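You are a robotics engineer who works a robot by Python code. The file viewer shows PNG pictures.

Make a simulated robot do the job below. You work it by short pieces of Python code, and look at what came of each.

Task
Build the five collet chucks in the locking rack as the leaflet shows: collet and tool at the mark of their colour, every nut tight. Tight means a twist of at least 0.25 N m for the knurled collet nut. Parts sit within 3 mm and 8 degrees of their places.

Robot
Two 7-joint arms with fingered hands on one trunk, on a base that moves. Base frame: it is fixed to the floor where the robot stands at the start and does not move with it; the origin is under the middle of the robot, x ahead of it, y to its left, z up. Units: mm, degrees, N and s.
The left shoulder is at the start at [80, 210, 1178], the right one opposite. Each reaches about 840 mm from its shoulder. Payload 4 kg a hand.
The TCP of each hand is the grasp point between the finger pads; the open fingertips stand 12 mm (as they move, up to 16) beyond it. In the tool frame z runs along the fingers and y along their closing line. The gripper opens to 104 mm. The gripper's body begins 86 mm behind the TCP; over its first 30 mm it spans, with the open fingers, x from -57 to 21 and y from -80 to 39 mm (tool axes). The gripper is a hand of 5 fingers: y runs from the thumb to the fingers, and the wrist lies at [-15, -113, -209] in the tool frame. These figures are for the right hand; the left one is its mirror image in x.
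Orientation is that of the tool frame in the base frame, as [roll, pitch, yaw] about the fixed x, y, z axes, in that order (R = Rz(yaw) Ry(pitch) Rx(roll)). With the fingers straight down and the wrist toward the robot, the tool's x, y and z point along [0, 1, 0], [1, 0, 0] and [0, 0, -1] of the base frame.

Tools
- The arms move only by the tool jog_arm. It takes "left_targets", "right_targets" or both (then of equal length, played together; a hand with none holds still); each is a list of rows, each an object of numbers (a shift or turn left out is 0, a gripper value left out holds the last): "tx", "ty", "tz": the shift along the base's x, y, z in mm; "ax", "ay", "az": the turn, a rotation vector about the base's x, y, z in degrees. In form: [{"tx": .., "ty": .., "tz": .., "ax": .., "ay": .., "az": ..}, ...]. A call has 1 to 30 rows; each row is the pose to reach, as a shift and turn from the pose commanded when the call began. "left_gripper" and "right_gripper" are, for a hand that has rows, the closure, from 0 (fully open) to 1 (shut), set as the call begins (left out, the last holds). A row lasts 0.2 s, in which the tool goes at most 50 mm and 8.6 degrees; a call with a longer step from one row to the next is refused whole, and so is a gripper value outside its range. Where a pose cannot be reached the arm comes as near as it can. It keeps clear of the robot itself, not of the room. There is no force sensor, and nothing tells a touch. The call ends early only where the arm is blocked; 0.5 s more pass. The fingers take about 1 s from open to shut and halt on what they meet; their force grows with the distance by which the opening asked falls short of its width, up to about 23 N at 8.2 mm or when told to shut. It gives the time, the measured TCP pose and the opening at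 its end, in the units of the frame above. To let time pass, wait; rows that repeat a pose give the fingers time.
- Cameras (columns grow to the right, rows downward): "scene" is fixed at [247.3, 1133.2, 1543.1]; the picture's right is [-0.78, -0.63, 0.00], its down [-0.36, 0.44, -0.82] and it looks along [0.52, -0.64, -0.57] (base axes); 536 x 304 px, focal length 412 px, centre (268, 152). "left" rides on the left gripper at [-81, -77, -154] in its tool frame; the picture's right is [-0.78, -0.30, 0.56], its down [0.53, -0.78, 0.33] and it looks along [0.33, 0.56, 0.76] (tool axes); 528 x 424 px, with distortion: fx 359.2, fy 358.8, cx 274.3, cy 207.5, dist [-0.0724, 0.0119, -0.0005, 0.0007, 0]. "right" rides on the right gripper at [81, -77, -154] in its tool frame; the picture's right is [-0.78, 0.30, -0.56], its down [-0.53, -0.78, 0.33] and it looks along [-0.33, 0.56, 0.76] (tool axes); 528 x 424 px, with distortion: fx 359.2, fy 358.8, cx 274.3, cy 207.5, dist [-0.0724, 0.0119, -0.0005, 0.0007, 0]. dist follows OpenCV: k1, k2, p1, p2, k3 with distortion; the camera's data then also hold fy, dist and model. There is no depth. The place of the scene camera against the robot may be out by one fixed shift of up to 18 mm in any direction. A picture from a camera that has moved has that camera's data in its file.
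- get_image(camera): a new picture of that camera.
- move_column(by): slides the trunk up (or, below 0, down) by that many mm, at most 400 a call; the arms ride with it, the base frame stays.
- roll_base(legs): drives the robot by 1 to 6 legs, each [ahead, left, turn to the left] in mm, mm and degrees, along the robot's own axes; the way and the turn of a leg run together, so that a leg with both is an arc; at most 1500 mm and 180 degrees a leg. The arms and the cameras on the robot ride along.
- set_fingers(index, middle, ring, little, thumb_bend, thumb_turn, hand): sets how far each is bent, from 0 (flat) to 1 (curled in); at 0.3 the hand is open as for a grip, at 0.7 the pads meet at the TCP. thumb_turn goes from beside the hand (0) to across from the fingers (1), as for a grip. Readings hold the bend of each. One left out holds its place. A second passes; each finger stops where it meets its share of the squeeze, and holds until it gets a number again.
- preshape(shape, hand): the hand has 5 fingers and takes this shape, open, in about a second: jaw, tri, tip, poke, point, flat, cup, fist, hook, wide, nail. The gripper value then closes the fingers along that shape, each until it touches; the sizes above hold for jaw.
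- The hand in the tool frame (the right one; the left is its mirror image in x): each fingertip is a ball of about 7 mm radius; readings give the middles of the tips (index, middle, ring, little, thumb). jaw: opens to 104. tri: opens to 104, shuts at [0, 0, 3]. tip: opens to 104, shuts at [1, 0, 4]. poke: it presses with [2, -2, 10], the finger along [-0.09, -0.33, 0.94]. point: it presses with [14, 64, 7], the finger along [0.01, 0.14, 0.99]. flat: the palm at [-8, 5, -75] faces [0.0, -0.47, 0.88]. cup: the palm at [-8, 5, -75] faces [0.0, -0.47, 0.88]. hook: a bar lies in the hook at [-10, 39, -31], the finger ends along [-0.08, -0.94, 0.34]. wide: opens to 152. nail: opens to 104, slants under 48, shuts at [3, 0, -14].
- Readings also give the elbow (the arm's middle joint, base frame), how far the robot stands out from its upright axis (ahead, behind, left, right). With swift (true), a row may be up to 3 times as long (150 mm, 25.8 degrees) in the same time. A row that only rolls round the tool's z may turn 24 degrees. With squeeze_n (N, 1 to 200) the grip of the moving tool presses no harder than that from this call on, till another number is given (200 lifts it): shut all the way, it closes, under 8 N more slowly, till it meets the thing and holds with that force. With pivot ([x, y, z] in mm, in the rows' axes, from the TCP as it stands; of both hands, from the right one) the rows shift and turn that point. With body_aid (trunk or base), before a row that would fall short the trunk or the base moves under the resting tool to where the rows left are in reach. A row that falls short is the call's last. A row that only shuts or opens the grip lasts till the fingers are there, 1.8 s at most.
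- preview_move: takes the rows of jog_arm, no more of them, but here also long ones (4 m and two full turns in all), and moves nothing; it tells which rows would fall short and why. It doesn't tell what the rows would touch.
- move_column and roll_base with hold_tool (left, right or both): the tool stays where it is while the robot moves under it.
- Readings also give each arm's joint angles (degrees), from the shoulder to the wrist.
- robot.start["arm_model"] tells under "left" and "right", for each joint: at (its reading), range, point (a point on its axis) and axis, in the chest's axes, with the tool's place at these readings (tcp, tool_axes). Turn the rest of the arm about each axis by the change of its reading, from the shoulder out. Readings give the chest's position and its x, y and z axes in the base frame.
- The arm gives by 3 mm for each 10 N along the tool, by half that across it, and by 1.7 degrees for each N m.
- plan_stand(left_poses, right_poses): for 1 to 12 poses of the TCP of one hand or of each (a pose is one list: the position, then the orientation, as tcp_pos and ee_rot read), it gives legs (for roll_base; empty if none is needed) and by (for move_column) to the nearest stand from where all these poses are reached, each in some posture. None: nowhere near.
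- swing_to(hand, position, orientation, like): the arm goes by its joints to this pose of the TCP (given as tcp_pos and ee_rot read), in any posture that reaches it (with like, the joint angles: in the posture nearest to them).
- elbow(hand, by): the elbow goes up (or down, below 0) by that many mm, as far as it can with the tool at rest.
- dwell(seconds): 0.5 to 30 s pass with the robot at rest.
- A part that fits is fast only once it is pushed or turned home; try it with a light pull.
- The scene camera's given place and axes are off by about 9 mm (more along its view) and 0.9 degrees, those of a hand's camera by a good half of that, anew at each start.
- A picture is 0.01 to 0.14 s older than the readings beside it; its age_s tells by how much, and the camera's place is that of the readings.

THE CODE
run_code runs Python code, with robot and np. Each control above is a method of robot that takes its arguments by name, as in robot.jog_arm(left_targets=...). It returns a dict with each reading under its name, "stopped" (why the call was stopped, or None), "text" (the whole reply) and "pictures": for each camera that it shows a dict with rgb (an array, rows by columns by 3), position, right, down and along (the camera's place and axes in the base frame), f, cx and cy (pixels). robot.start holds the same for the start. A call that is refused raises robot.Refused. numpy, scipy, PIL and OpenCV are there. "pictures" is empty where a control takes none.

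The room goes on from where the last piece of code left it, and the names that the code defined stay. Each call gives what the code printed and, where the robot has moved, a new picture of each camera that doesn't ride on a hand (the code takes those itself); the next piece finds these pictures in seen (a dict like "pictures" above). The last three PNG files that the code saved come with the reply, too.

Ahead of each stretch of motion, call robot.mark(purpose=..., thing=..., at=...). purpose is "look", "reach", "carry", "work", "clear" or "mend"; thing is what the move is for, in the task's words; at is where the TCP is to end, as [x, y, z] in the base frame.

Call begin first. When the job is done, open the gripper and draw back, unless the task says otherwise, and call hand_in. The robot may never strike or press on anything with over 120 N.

Request:
begin()

```text
The code runs in /workdir/runs/start0.
t: 0.0
left_tcp_pos: [356.9, 402.9, 1082.5]
left_ee_rot: [-179.9, 0.1, 90.0]
left_opening: 103.9
left_shape: jaw
left_bend: [0.3, 0.3, 0.3, 0.3, 0.3, 0.97]
left_fingertips: [[-6.5, 57.5, 2.7], [11.2, 59.4, 3.3], [28.0, 60.5, -0.7], [42.5, 56.3, -19.3], [0.1, -58.5, 1.6]]
left_joint angles: [-93.6, -66.5, 142.5, 115.6, 75.8, -109.6, 8.9]
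left_elbow: [84.6, 477.9, 1043.7]
right_tcp_pos: [551.8, -19.4, 1116.2]
right_ee_rot: [-179.9, 0.1, 90.1]
right_opening: 103.6
right_shape: jaw
right_bend: [0.3, 0.3, 0.3, 0.3, 0.3, 0.97]
right_fingertips: [[6.5, 57.6, 3.4], [-10.8, 59.4, 4.5], [-27.7, 58.7, 0.1], [-43.0, 56.6, -19.0], [0.3, -58.9, 1.0]]
right_joint angles: [-1.1, 76.9, -36.5, 83.3, 24.3, -115.4, 41.3]
right_elbow: [370.1, -215.8, 1096.6]
trunk travel left (down, up): [-553.0, 287.0]
robot x, y, heading: [-0.1, 3.2, 0.3]
stands out: [627.0, 270.0, 546.0, 279.0]
chest position: [2.5, 0.6, 1178.3]
chest axes: [[1.0, 0.0, -0.0024], [0.0, 1.0, -0.0013], [0.0024, 0.0013, 1.0]]
at 0 s; pictures: scene
```

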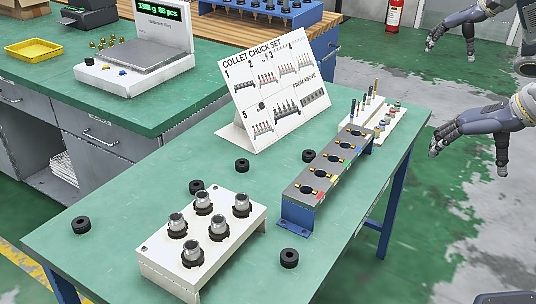

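```python
from PIL import Image
import cv2, json
print(robot.start.keys())
print(json.dumps(robot.start['arm_model'])[:3000])
def save(p,name,s=2,crop=None):
    im=Image.fromarray(np.asarray(p['rgb']).astype(np.uint8))
    if crop: im=im.crop(crop)
    im=im.resize((int(im.width*s),int(im.height*s)),Image.LANCZOS); im.save(name)
P={}
for c in ['scene','left','right']:
    r=robot.get_image(camera=c)
    p=r['pictures'][c]; P[c]=p
    print(c,{k:v for k,v in p.items() if k!='rgb'})
save(P['scene'],'scene.png',3); save(P['left'],'left.png');save(P['right'],'right.png')
```

```text
dict_keys(['stopped', 'text', 't', 'left_tcp_pos', 'left_ee_rot', 'left_opening', 'left_shape', 'left_bend', 'left_fingertips', 'left_joint angles', 'left_elbow', 'right_tcp_pos', 'right_ee_rot', 'right_opening', 'right_shape', 'right_bend', 'right_fingertips', 'right_joint angles', 'right_elbow', 'trunk travel left (down, up)', 'robot x, y, heading', 'stands out', 'chest position', 'chest axes', 'pictures', 'arm_model'])
{"left": {"at": [-93.58, -66.46, 142.46, 115.63, 75.8, -109.58, 8.9], "range": [[-107.0, 107.0], [-66.0, 124.0], [-147.0, 147.0], [2.0, 147.0], [-164.0, 164.0], [-115.0, 115.0], [-172.0, 172.0]], "point": [[77.1, 208.4, 70.5], [77.2, 208.5, 0.6], [82.5, 290.9, -35.3], [82.2, 477.6, -133.5], [127.5, 444.6, -53.0], [237.5, 414.8, 116.2], [279.8, 414.9, 60.4]], "axis": [[-0.0024, -0.0013, 1.0], [-0.998, 0.0625, -0.0023], [-0.0582, -0.9155, 0.3981], [0.7775, -0.2917, -0.5571], [-0.5393, 0.1462, -0.8293], [-0.1228, -0.9879, -0.0943], [-0.6042, -0.001, 0.7968]], "slides": [false, false, false, false, false, false, false], "tcp": [351.6, 400.1, -92.7], "tool_axes": [[-0.0005, 1.0, 0.0009], [1.0, 0.0005, 0.003], [0.003, 0.0009, -1.0]]}, "right": {"at": [-1.09, 76.9, -36.46, 83.31, 24.3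, -115.39, 41.27], "range": [[-107.0, 107.0], [-66.0, 124.0], [-147.0, 147.0], [2.0, 147.0], [-164.0, 164.0], [-115.0, 115.0], [-172.0, 172.0]], "point": [[77.1, -211.6, 70.0], [77.2, -211.5, 0.0], [164.9, -209.8, -20.2], [366.1, -217.8, -83.0], [374.2, -159.7, -4.4], [431.6, -38.4, 149.2], [473.9, -38.2, 93.4]], "axis": [[0.0024, 0.0013, -1.0], [0.0191, -0.9998, -0.0012], [0.9743, 0.0189, -0.2244], [0.1487, -0.8023, 0.5781], [0.2814, 0.5948, 0.753], [0.5256, -0.7521, 0.3976], [0.6047, 0.0015, -0.7965]], "slides": [false, false, false, false, false, false, false], "tcp": [545.8, -23.0, -59.6], "tool_axes": [[-0.0003, 1.0, 0.0016], [1.0, 0.0003, 0.0036], [0.0036, 0.0016, -1.0]]}}
scene {'position': array([ 247.3, 1133.2, 1543.1]), 'right': array([-0.7754, -0.6315,  0.    ]), 'down': array([-0.3587,  0.4404, -0.8231]), 'along': array([ 0.5198, -0.6382, -0.568 ]), 'f': 412.4, 'cx': 268.0, 'cy': 152.0, 'age_s': 0.052}
left {'position': array([ 280.1,  322.4, 1236.4]), 'right': array([-0.2975, -0.7771, -0.5545]), 'down': array([-0.7777,  0.5342, -0.3312]), 'along': array([ 0.5536,  0.3328, -0.7634]), 'f': 359.2, 'cx': 274.3, 'cy': 207.5, 'fy': 358.8, 'dist': array([-0.0724,  0.0119, -0.0005,  0.0007,  0.    ]), 'model': 'radial', 'age_s': 0.036}
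right {'position': array([ 474.5,   62.2, 1270.5]), 'right': array([ 0.297 , -0.7757,  0.5569]), 'down': array([-0.777 , -0.5353, -0.3311]), 'along': array([ 0.5549, -0.3344, -0.7617]), 'f': 359.2, 'cx': 274.3, 'cy': 207.5, 'fy': 358.8, 'dist': array([-0.0724,  0.0119, -0.0005,  0.0007,  0.    ]), 'model': 'radial', 'age_s': 0.036}
at 0 s; pictures: scene.png, left.png, right.png
```

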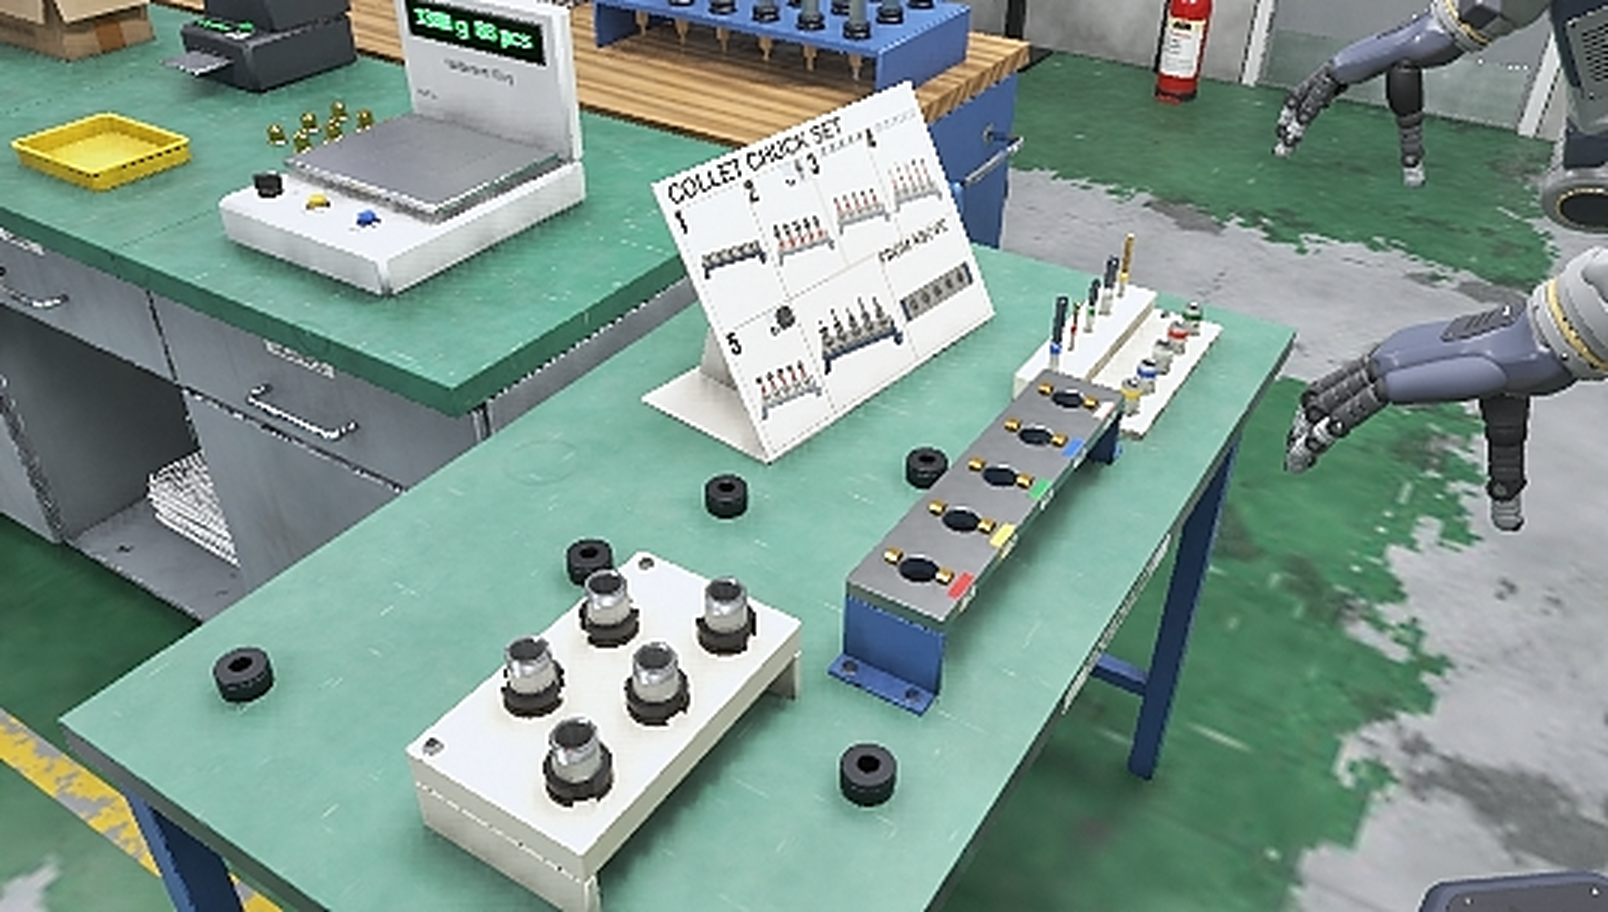

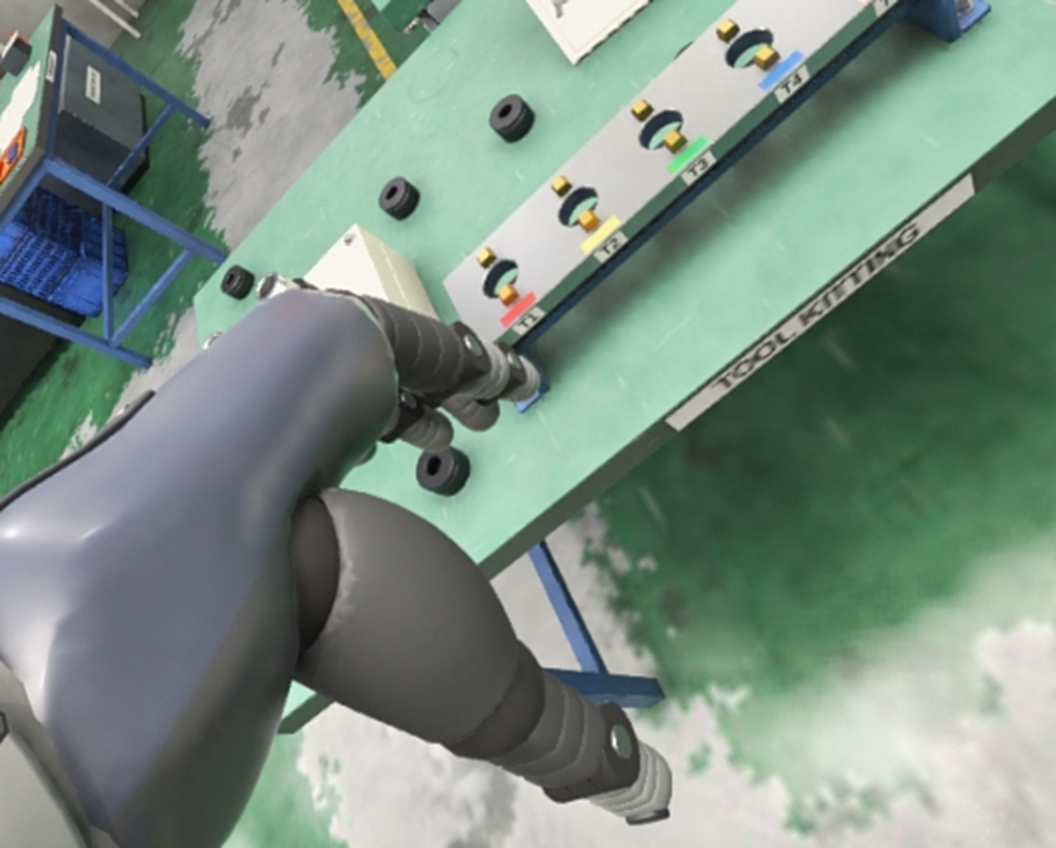

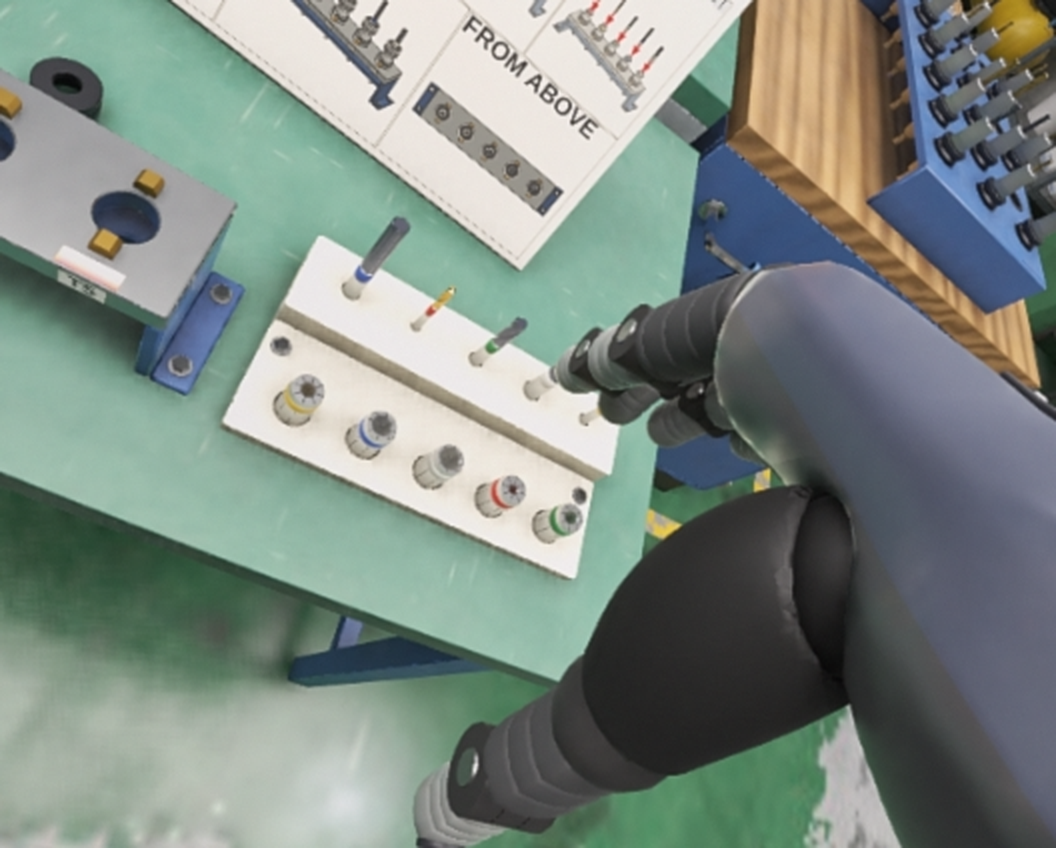

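```python
save(P['scene'],'a.png',9,(210,20,340,160))
save(P['right'],'b.png',5,(80,0,380,150))
save(P['right'],'c.png',5,(100,95,330,300))
```

```text
at 0 s; pictures: a.png, b.png, c.png
```

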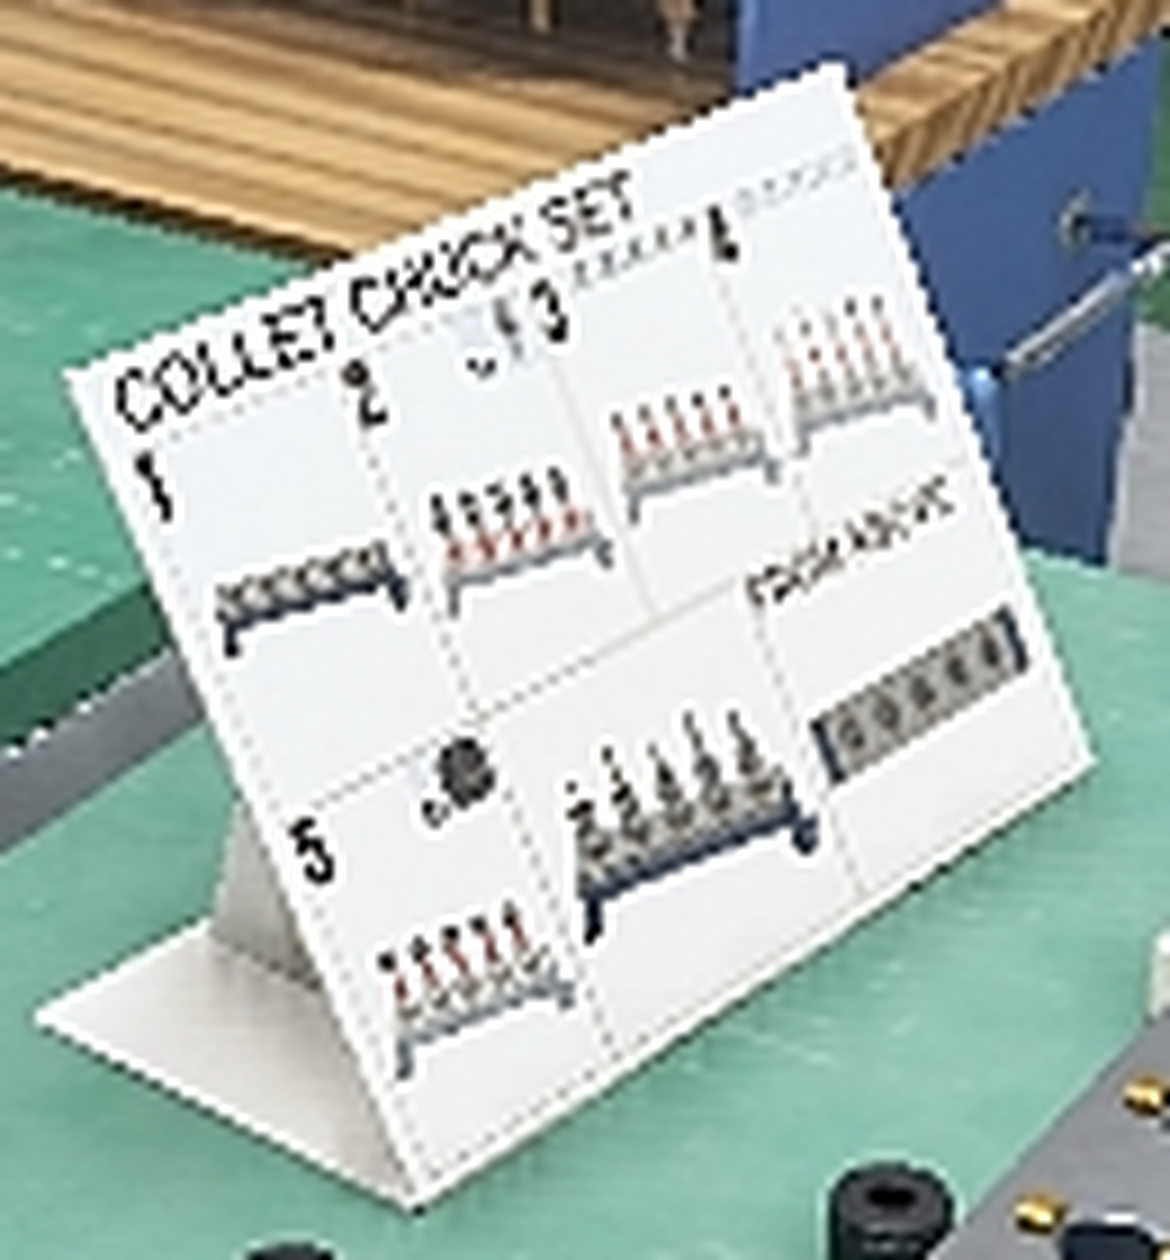

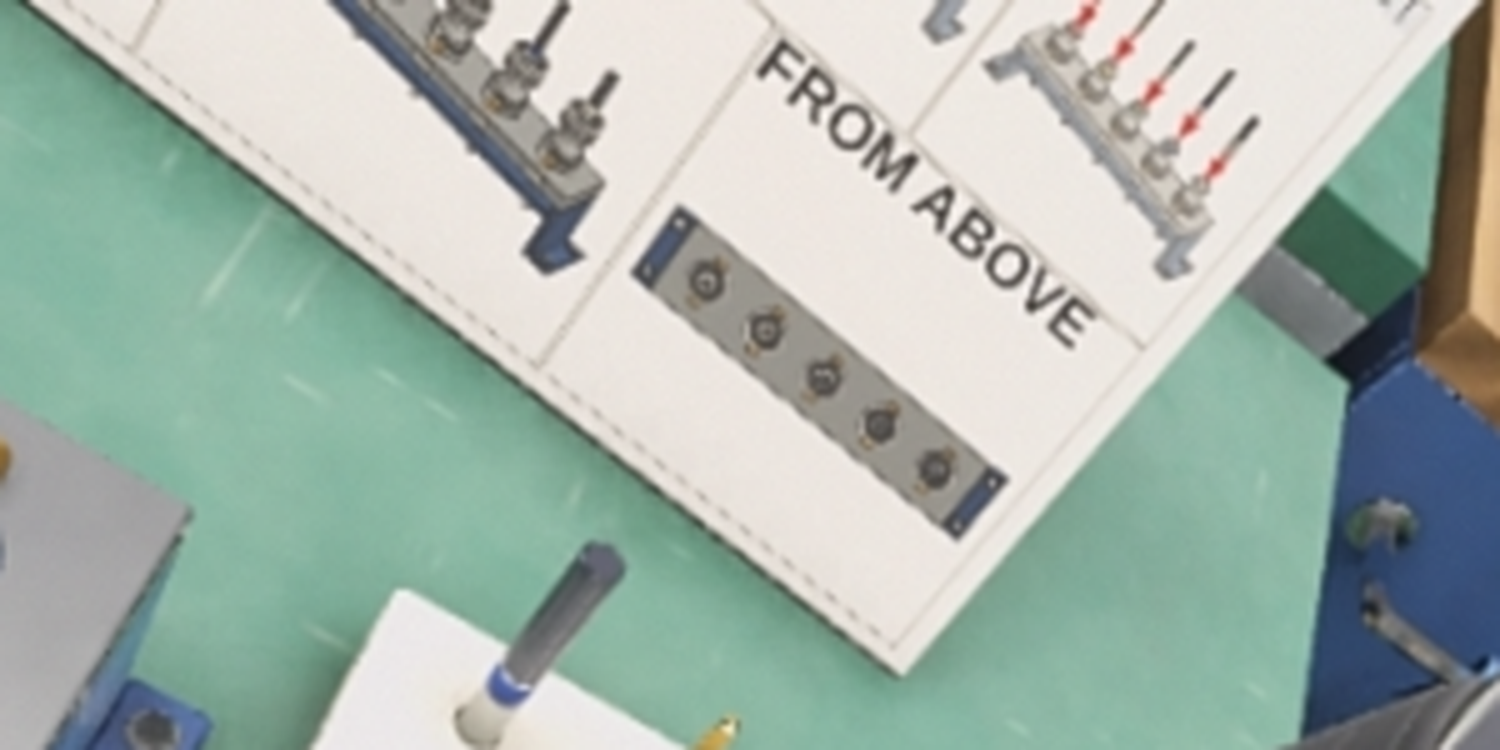

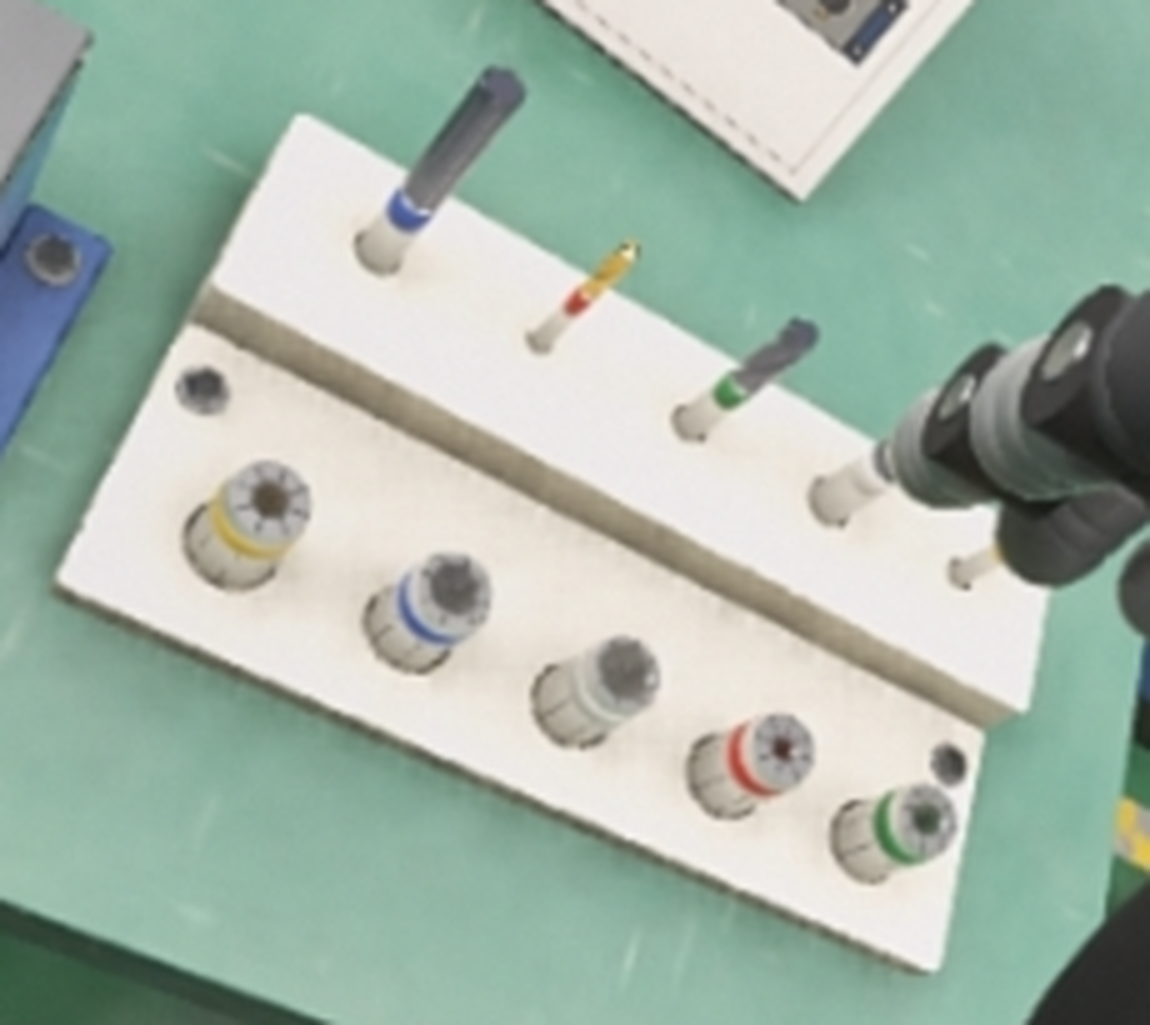

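```python
from scipy.spatial.transform import Rotation as Rot
from scipy.optimize import least_squares
np.set_printoptions(precision=2,suppress=True,linewidth=160)
def camR(p):
    R=np.array([p['right'],p['down'],p['along']],float).T
    u,s,vt=np.linalg.svd(R); return u@vt
def Kd(p):
    K=np.array([[p['f'],0,p['cx']],[0,p.get('fy',p['f']),p['cy']],[0,0,1.]])
    d=np.array(p.get('dist',np.zeros(5)),float); return K,d
def ray(p,uv):
    K,d=Kd(p)
    x=cv2.undistortPoints(np.array([[uv]],float),K,d)[0,0]
    v=camR(p)@np.array([x[0],x[1],1.]); return np.array(p['position'],float),v/np.linalg.norm(v)
def proj(p,X):
    K,d=Kd(p); X=np.atleast_2d(np.array(X,float))
    Xc=(X-np.array(p['position']))@camR(p)
    uv,_=cv2.projectPoints(Xc,np.zeros(3),np.zeros(3),K,d); return uv[:,0,:]
def onz(p,uv,z):
    o,v=ray(p,uv); return o+v*(z-o[2])/v[2]
def tri(obs):
    A=np.zeros((3,3));b=np.zeros(3)
    for p,uv in obs:
        o,v=ray(p,uv); M=np.eye(3)-np.outer(v,v);A+=M;b+=M@o
    X=np.linalg.solve(A,b)
    return X,[float(np.round(np.linalg.norm(np.cross(X-ray(p,uv)[0],ray(p,uv)[1])),1)) for p,uv in obs]
S,L,Rr=P['scene'],P['left'],P['right']
f=lambda a,s:(a[0]/s,a[1]/s)
print('T1',tri([(S,f((920,570),3)),(L,f((501,279),2))]))
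print('T2',tri([(S,f((962,519),3)),(L,f((578,207),2))]))
print('T3',tri([(S,f((1000,476),3)),(L,f((661,131),2))]))
print('T4',tri([(S,f((1036,436),3)),(L,f((750,48),2))]))
print('T5',tri([(S,f((1068,399),3)),(Rr,f((126,218),2))]))
print('leaf corner L',tri([(S,f((769,461),3)),(L,f((577,62),2))]))
print('leaf corner R',tri([(S,f((996,315),3)),(Rr,f((521,268),2))]))
print('nutA',tri([(S,f((726,486),3)),(L,f((505,114),2))]))
print('nutB',tri([(S,f((589,551),3)),(L,f((392,194),2))]))
print('nutC',tri([(S,f((243,662),3)),(L,f((230,280),2))]))
print('nutD',tri([(S,f((869,762),3)),(L,f((434,468),2))]))
print('nutE',tri([(S,f((927,458),3)),(Rr,f((65,80),2))]))
print('col yellow',tri([(S,f((1131,383),3)),(Rr,f((307,389),2))]))
print('col green',tri([(S,f((1194,305),3)),(Rr,f((570,518),2))]))
print('tool blue top',tri([(S,f((1061,297),3)),(Rr,f((400,224),2))]))
print('blk screw',tri([(S,f((646,563),3)),(L,f((350,239),2))]))
save(S,'a.png',9,(125,170,300,304))
save(L,'b.png',5,(90,0,420,260))
save(S,'c.png',10,(270,65,420,215))
```

```text
T1 (array([662.71, 470.46, 889.82]), [4.1, 4.1])
T2 (array([671.45, 394.54, 891.66]), [5.1, 5.1])
T3 (array([680.27, 319.16, 891.35]), [4.9, 4.9])
T4 (array([688.59, 242.62, 892.3 ]), [4.3, 4.3])
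T5 (array([696.51, 169.16, 898.08]), [1.7, 1.7])
leaf corner L (array([933.96, 344.79, 808.29]), [6.3, 6.3])
leaf corner R (array([914.73, -59.49, 823.52]), [0.6, 0.6])
nutA (array([916.64, 428.22, 829.91]), [7.6, 7.6])
nutB (array([946.37, 580.08, 828.83]), [7.7, 7.7])
nutC (array([1056.4 ,  855.97,  828.86]), [8.9, 8.9])
nutD (array([604.13, 614.03, 827.32]), [4.8, 4.8])
nutE (array([791.25, 269.32, 839.74]), [1.8, 1.8])
col yellow (array([687.89,  39.64, 858.98]), [1.6, 1.6])
col green (array([ 709.23, -161.58,  862.87]), [2.0, 2.0])
tool blue top (array([776.26,  49.82, 935.07]), [2.7, 2.7])
blk screw (array([844.83, 603.39, 884.81]), [6.0, 6.0])
at 0 s; pictures: a.png, b.png, c.png
```

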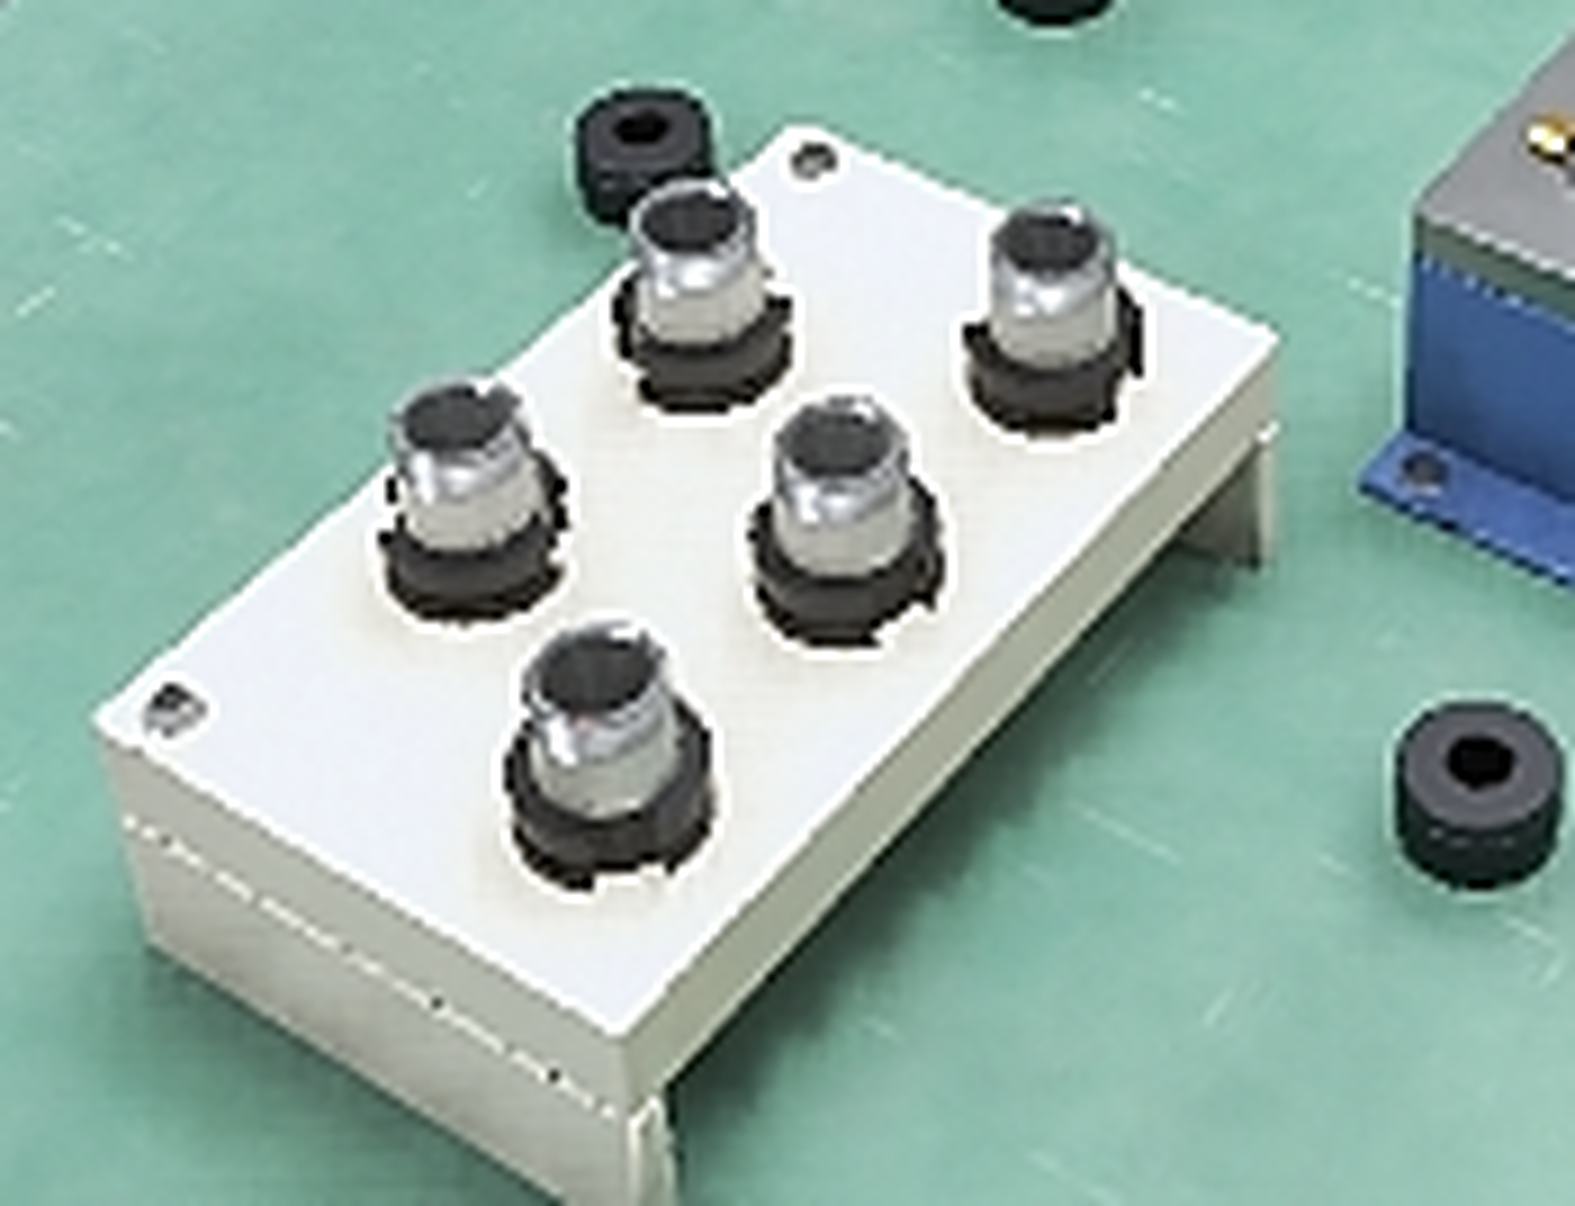

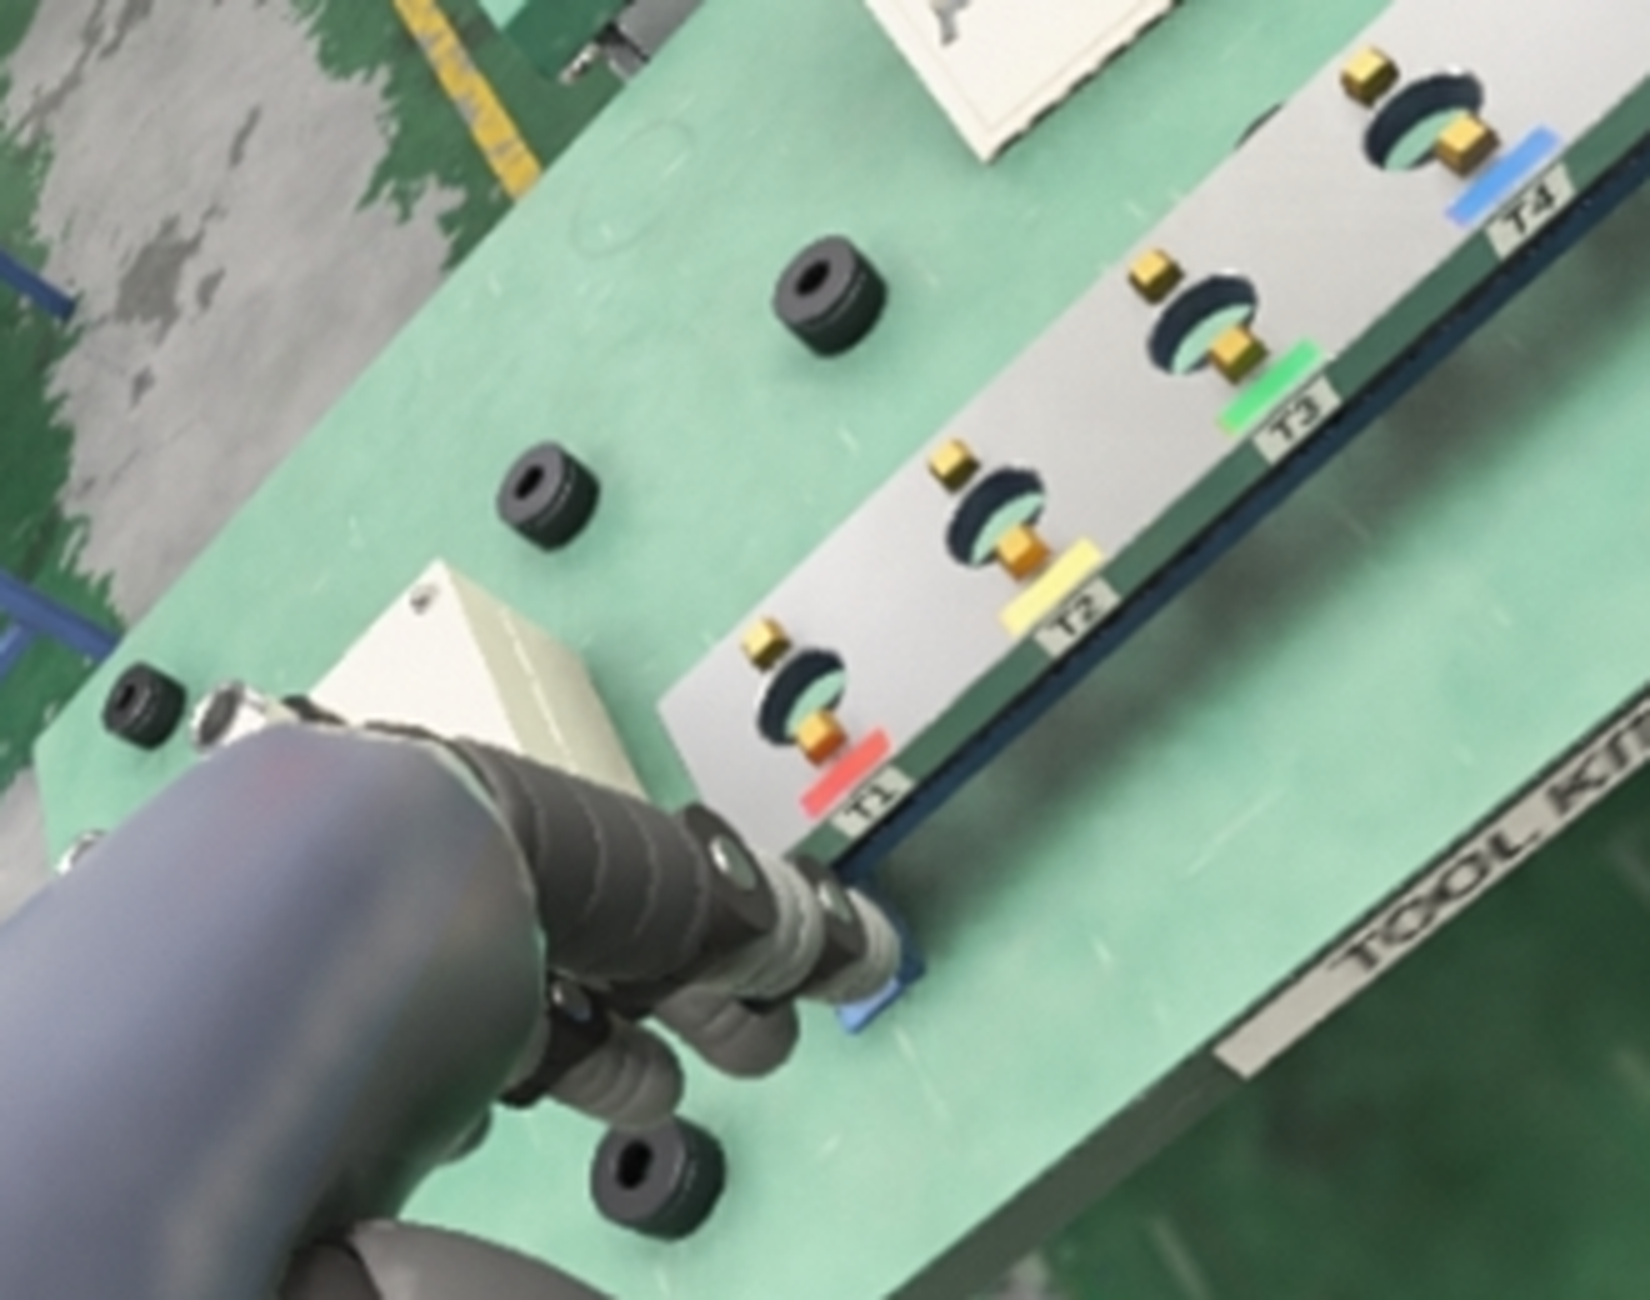

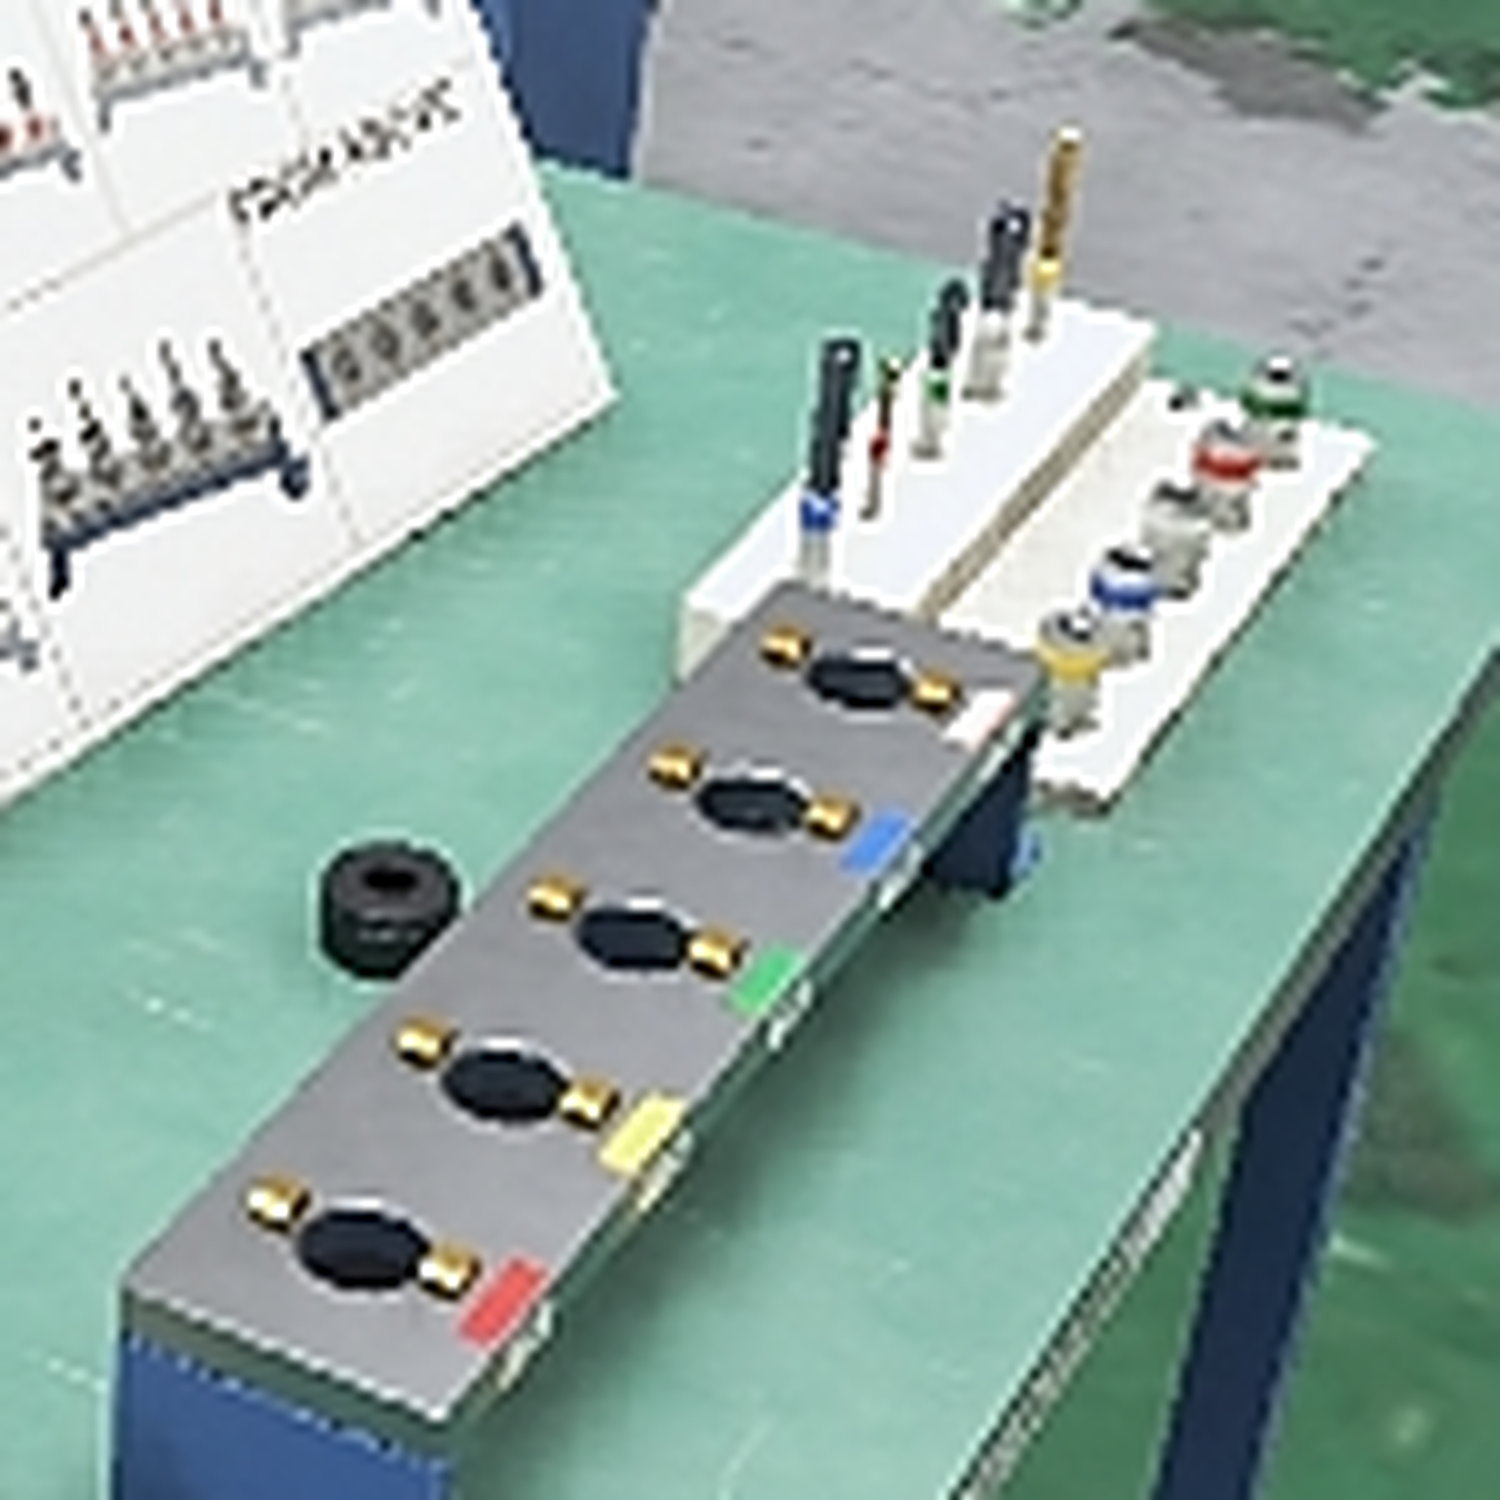

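```python
zt=812
for n,uv in dict(cornerFarL=(60,720),cornerNearR=(1297,333),edge1=(920,912),edge2=(1100,645)).items(): print(n,onz(S,f(uv,3),zt))
print('L edge',onz(L,f((476,566),2),zt),onz(L,f((1056,90),2),zt),onz(L,f((195,297),2),zt))
print('R edge',onz(Rr,f((0,470),2),zt),onz(Rr,f((558,682),2),zt),onz(Rr,f((698,155),2),zt),onz(Rr,f((643,560),2),zt))
print('leg R foot',onz(S,f((1140,778),3),0),onz(Rr,f((295,682),2),0),'leg L',onz(L,f((655,700),2),0))
g=lambda u,v:(125+u/9,170+v/9)
for n,uv in dict(h1=(1050,240),h2=(692,218),h3=(840,440),h4=(455,422),h5=(595,675)).items(): print(n,onz(S,g(*uv),930))
for uv in [(800,125),(1280,337),(622,1035),(92,718)]: print(onz(S,g(*uv),882))
AM=robot.start['arm_model']
def fk(hand,q):
    m=AM[hand]; R=np.eye(3); t=np.zeros(3); pts=[];axs=[]
    for i in range(7):
        a=np.array(m['axis'][i]);a=a/np.linalg.norm(a);p=np.array(m['point'][i])
        pts.append(R@p+t);axs.append(R@a)
        Ri=Rot.from_rotvec(a*np.radians(q[i]-m['at'][i])).as_matrix()
        t=R@(p-Ri@p)+t; R=R@Ri
    return R@np.array(m['tcp'])+t, R@np.array(m['tool_axes']).T, np.array(pts),np.array(axs)
for h in ['left','right']:
    print(h,fk(h,np.zeros(7)))
import inspect
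print([m for m in dir(robot) if not m.startswith('_')])
```

```text
cornerFarL [1141.52  971.52  812.  ]
cornerNearR [ 617.93 -270.83  812.  ]
edge1 [511.49 684.24 812.  ]
edge2 [541.83 372.29 812.  ]
L edge [509.18 608.9  812.  ] [573.35 115.09 812.  ] [1104.19  948.9   812.  ]
R edge [569.45 152.11 812.  ] [ 613.59 -222.56  812.  ] [1265.19 -201.85  812.  ] [ 739.37 -268.79  812.  ]
leg R foot [ 673.1  -238.04    0.  ] [ 652.94 -239.23    0.  ] leg L [527.31 866.58   0.  ]
h1 [742.2  619.89 930.  ]
h2 [818.2  670.86 930.  ]
h3 [732.36 704.32 930.  ]
h4 [807.36 757.57 930.  ]
h5 [721.98 790.58 930.  ]
[868.79 587.6  882.  ]
[708.09 570.34 882.  ]
[678.04 829.38 882.  ]
[840.18 846.93 882.  ]
left (array([  44.16,  194.6 , -834.94]), array([[-0. ,  0.8, -0.6],
       [ 1. ,  0. ,  0. ],
       [ 0. , -0.6, -0.8]]), array([[  77.1 ,  208.4 ,   70.5 ],
       [  77.26,  208.42,    0.6 ],
       [  77.54,  208.6 ,  -89.44],
       [  58.04,  208.84, -299.48],
       [  78.34,  208.95, -395.45],
       [  78.87,  209.24, -599.45],
       [  79.04,  209.36, -669.47]]), array([[-0., -0.,  1.],
       [-0., -1., -0.],
       [-0., -0.,  1.],
       [-0., -1., -0.],
       [-0., -0.,  1.],
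       [ 0., -1., -0.],
       [-0., -0.,  1.]]))
right (array([  43.88, -195.5 , -835.42]), array([[-0. ,  0.8, -0.6],
       [ 1. ,  0. ,  0. ],
       [ 0. , -0.6, -0.8]]), array([[  77.1 , -211.6 ,   70.  ],
       [  77.2 , -211.5 ,    0.  ],
       [  77.4 , -211.39,  -90.01],
       [  57.87, -211.16, -300.03],
       [  78.06, -211.06, -396.01],
       [  78.55, -210.82, -599.97],
       [  78.74, -210.63, -669.99]]), array([[ 0.,  0., -1.],
       [ 0., -1., -0.],
       [ 0.,  0., -1.],
       [ 0., -1., -0.],
       [ 0.,  0., -1.],
       [ 0., -1., -0.],
       [ 0.,  0., -1.]]))
['Refused', 'start']
at 0 s; pictures: none, as the robot has not moved
```

```python
def Rz(d): return Rot.from_euler('z',d,degrees=True).as_matrix()
def Rx(d): return Rot.from_euler('x',d,degrees=True).as_matrix()
def Ry(d): return Rot.from_euler('y',d,degrees=True).as_matrix()
RD=np.array([[0,1,0],[1,0,0],[0,0,-1.]])
def Rdown(yaw): return Rz(yaw)@RD   # yaw = heading of the tool's y
def ik(hand,pos,R,q0,iters=60):
    rg=np.array(AM[hand]['range']); q=np.array(q0,float)
    for it in range(iters):
        p,Rc,pts,axs=fk(hand,q)
        e=np.r_[pos-p,Rot.from_matrix(R@Rc.T).as_rotvec()*200]
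        if np.linalg.norm(e)<0.5: return q,True
        J=np.r_[np.cross(axs,p-pts).T,axs.T*200]
        w=np.ones(7)
        for k in range(3):
            Jw=J*w
            dq=np.degrees(w*(Jw.T@np.linalg.solve(Jw@Jw.T+100*np.eye(6),e)))
            bad=((q<=rg[:,0]+2.01)&(dq<0))|((q>=rg[:,1]-2.01)&(dq>0))
            if not bad.any(): break
            w[bad]=0
        m=np.abs(dq).max()
        if m>15: dq*=15/m
        q=np.clip(q+dq,rg[:,0]+2,rg[:,1]-2)
    return q,False
def tochest(st,pos,R):
    Rb=Rz(st[3]); return Rb.T@(np.array(pos)-np.array(st[:3])),Rb.T@R
qn={'left':np.array([0,40,20,70,0,-70,-20.]),'right':np.array([0,40,-20,70,0,-70,20.])}
def yawrange(hand,st,pos,y0=0):
    q,ok=ik(hand,*tochest(st,pos,Rdown(y0)),qn[hand],200)
    if not ok: return None
    out=[]
    for s in (-1,1):
        qq=q;y=y0
        while abs(y)<200:
            q2,ok=ik(hand,*tochest(st,pos,Rdown(y+s*10)),qq,25)
            if not ok: break
            qq=q2;y+=s*10
        out.append(y)
    return out,np.round(q)
for st in [(240,300,1200,6),(240,300,1320,6),(240,300,1420,6)]:
    print(st)
    for hand,pos in [('left',(663,470,950)),('left',(697,169,950)),('left',(807,757,920)),('left',(722,790,920)),('right',(663,470,950)),('right',(697,169,950)),('right',(709,-162,860))]:
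        print('  ',hand,pos,yawrange(hand,st,pos))
```

```text
(240, 300, 1200, 6)
   left (663, 470, 950) ([-200, 200], array([ -23.,   20.,   12.,  121.,   -7., -104.,    1.]))
   left (697, 169, 950) ([-150, 80], array([-54.,  46.,  -1.,  78., -26., -97.,  40.]))
   left (807, 757, 920) ([-60, 130], array([ 15.,  50.,  22.,  67.,   6., -85., -39.]))
   left (722, 790, 920) ([-90, 170], array([ 21.,  42.,  25.,  80.,  11., -95., -46.]))
   right (663, 470, 950) ([-100, 190], array([ -35.,   45.,  -29.,   85.,  -14., -109.,   58.]))
   right (697, 169, 950) ([-190, 200], array([  10.,   20.,  -19.,  122.,   -3., -106.,   14.]))
   right (709, -162, 860) ([-200, 150], array([ 52.,  26.,   2.,  90.,  25., -89., -42.]))
(240, 300, 1320, 6)
   left (663, 470, 950) ([-200, 190], array([-25.,   2.,  13., 112.,  -4., -77.,   6.]))
   left (697, 169, 950) ([-140, 70], array([-54.,  35.,  -1.,  70., -27., -80.,  48.]))
   left (807, 757, 920) ([-50, 110], array([ 15.,  41.,  23.,  56.,  10., -67., -44.]))
   left (722, 790, 920) ([-70, 150], array([ 21.,  33.,  26.,  70.,  15., -77., -52.]))
   right (663, 470, 950) ([-90, 170], array([-34.,  33., -31.,  77., -18., -91.,  65.]))
   right (697, 169, 950) ([-190, 200], array([ 12.,   1., -20., 113.,  -8., -78.,  12.]))
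   right (709, -162, 860) ([-180, 90], array([ 52.,  19.,   2.,  75.,  28., -69., -52.]))
(240, 300, 1420, 6)
   left (663, 470, 950) ([-200, 180], array([-25.,  -4.,  11.,  97.,  -5., -56.,   9.]))
   left (697, 169, 950) ([-120, 50], array([-55.,  31.,  -0.,  56., -30., -64.,  57.]))
   left (807, 757, 920) ([-20, 90], array([ 18.,  41.,  23.,  37.,  14., -50., -53.]))
   left (722, 790, 920) ([-50, 130], array([ 22.,  30.,  27.,  54.,  19., -60., -61.]))
   right (663, 470, 950) ([-60, 140], array([-34.,  29., -32.,  63., -21., -76.,  74.]))
   right (697, 169, 950) ([-180, 200], array([ 13.,  -6., -18.,  98., -10., -57.,  13.]))
   right (709, -162, 860) ([-140, 50], array([ 52.,  20.,   2.,  55.,  33., -53., -63.]))
at 0 s; pictures: none, as the robot has not moved
```

```python
import pickle
SN=[]
def poseR(rpy): return Rot.from_euler('xyz',rpy,degrees=True).as_matrix()
ST={}
def upd(r):
    ST.update({k:v for k,v in r.items() if k not in('pictures',)}); return r
upd(robot.start)
def snap(c):
    r=robot.get_image(camera=c); p=dict(r['pictures'][c]); p['cam']=c
    p['rd']={k:v for k,v in r.items() if k not in('pictures','text')}
    p['st']={k:v for k,v in ST.items() if k not in('text','arm_model')}
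    p['id']=len(SN); SN.append(p); return p
for c in ['scene','left','right']: snap(c)
print(SN[1]['rd'])
robot.mark(purpose='reach',thing='collet chuck holders',at=[553,738,1182])
r=upd(robot.move_column(by=100)); print(r['text'])
for c in ['left','right']: snap(c)
r=upd(robot.roll_base(legs=[[250,290,6]])); print(r['text'])
for c in ['scene','left','right']: snap(c)
save(SN[-2],'left.png');save(SN[-1],'right.png',3)
```

```text
{'stopped': None, 'taken': ''}
t: 1.8
left_tcp_pos: [356.7, 403.8, 1182.5]
left_ee_rot: [-179.8, 0.2, 90.0]
left_opening: 103.9
left_shape: jaw
left_bend: [0.3, 0.3, 0.3, 0.3, 0.3, 0.97]
left_fingertips: [[-6.5, 57.5, 2.7], [11.2, 59.4, 3.3], [28.0, 60.5, -0.7], [42.5, 56.3, -19.3], [0.1, -58.5, 1.6]]
left_joint angles: [-93.6, -66.3, 142.5, 115.5, 75.7, -109.6, 8.8]
left_elbow: [83.2, 478.6, 1143.5]
right_tcp_pos: [552.9, -19.5, 1214.9]
right_ee_rot: [-179.8, 0.1, 90.1]
right_opening: 103.6
right_shape: jaw
right_bend: [0.3, 0.3, 0.3, 0.3, 0.3, 0.97]
right_fingertips: [[6.5, 57.6, 3.4], [-10.8, 59.4, 4.5], [-27.7, 58.7, 0.1], [-43.0, 56.6, -19.0], [0.3, -58.9, 1.0]]
right_joint angles: [-1.1, 76.8, -36.4, 83.2, 24.1, -115.4, 41.1]
right_elbow: [371.7, -215.2, 1195.1]
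trunk travel left (down, up): [-653.0, 187.0]
robot x, y, heading: [-0.1, 3.2, 0.3]
stands out: [628.0, 270.0, 546.0, 278.0]
chest position: [3.9, 1.7, 1278.5]
chest axes: [[1.0, 0.0, -0.0026], [0.0, 1.0, -0.0013], [0.0026, 0.0013, 1.0]]
t: 4.8
left_tcp_pos: [555.7, 736.6, 1183.0]
left_ee_rot: [-179.8, 0.2, 96.1]
left_opening: 103.9
left_shape: jaw
left_bend: [0.3, 0.3, 0.3, 0.3, 0.3, 0.97]
left_fingertips: [[-6.5, 57.5, 2.7], [11.2, 59.4, 3.3], [28.0, 60.5, -0.7], [42.5, 56.3, -19.3], [0.1, -58.5, 1.6]]
left_joint angles: [-93.7, -66.4, 142.5, 115.6, 75.8, -109.7, 9.0]
left_elbow: [276.3, 784.8, 1144.0]
right_tcp_pos: [794.2, 336.4, 1216.3]
right_ee_rot: [-179.9, 0.1, 96.1]
right_opening: 103.6
right_shape: jaw
right_bend: [0.3, 0.3, 0.3, 0.3, 0.3, 0.97]
right_fingertips: [[6.5, 57.6, 3.4], [-10.8, 59.4, 4.5], [-27.7, 58.7, 0.1], [-43.0, 56.6, -19.0], [0.3, -58.9, 1.0]]
right_joint angles: [-1.2, 76.9, -36.4, 83.3, 24.2, -115.5, 41.1]
right_elbow: [631.4, 122.0, 1192.3]
trunk travel left (down, up): [-653.0, 187.0]
robot x, y, heading: [241.2, 298.8, 6.0]
stands out: [628.0, 270.0, 547.0, 278.0]
chest position: [246.5, 300.8, 1277.8]
chest axes: [[0.9943, 0.1063, -0.0026], [-0.1063, 0.9943, -0.0015], [0.0024, 0.0018, 1.0]]
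at 5 s; pictures: scene, left.png, right.png
```

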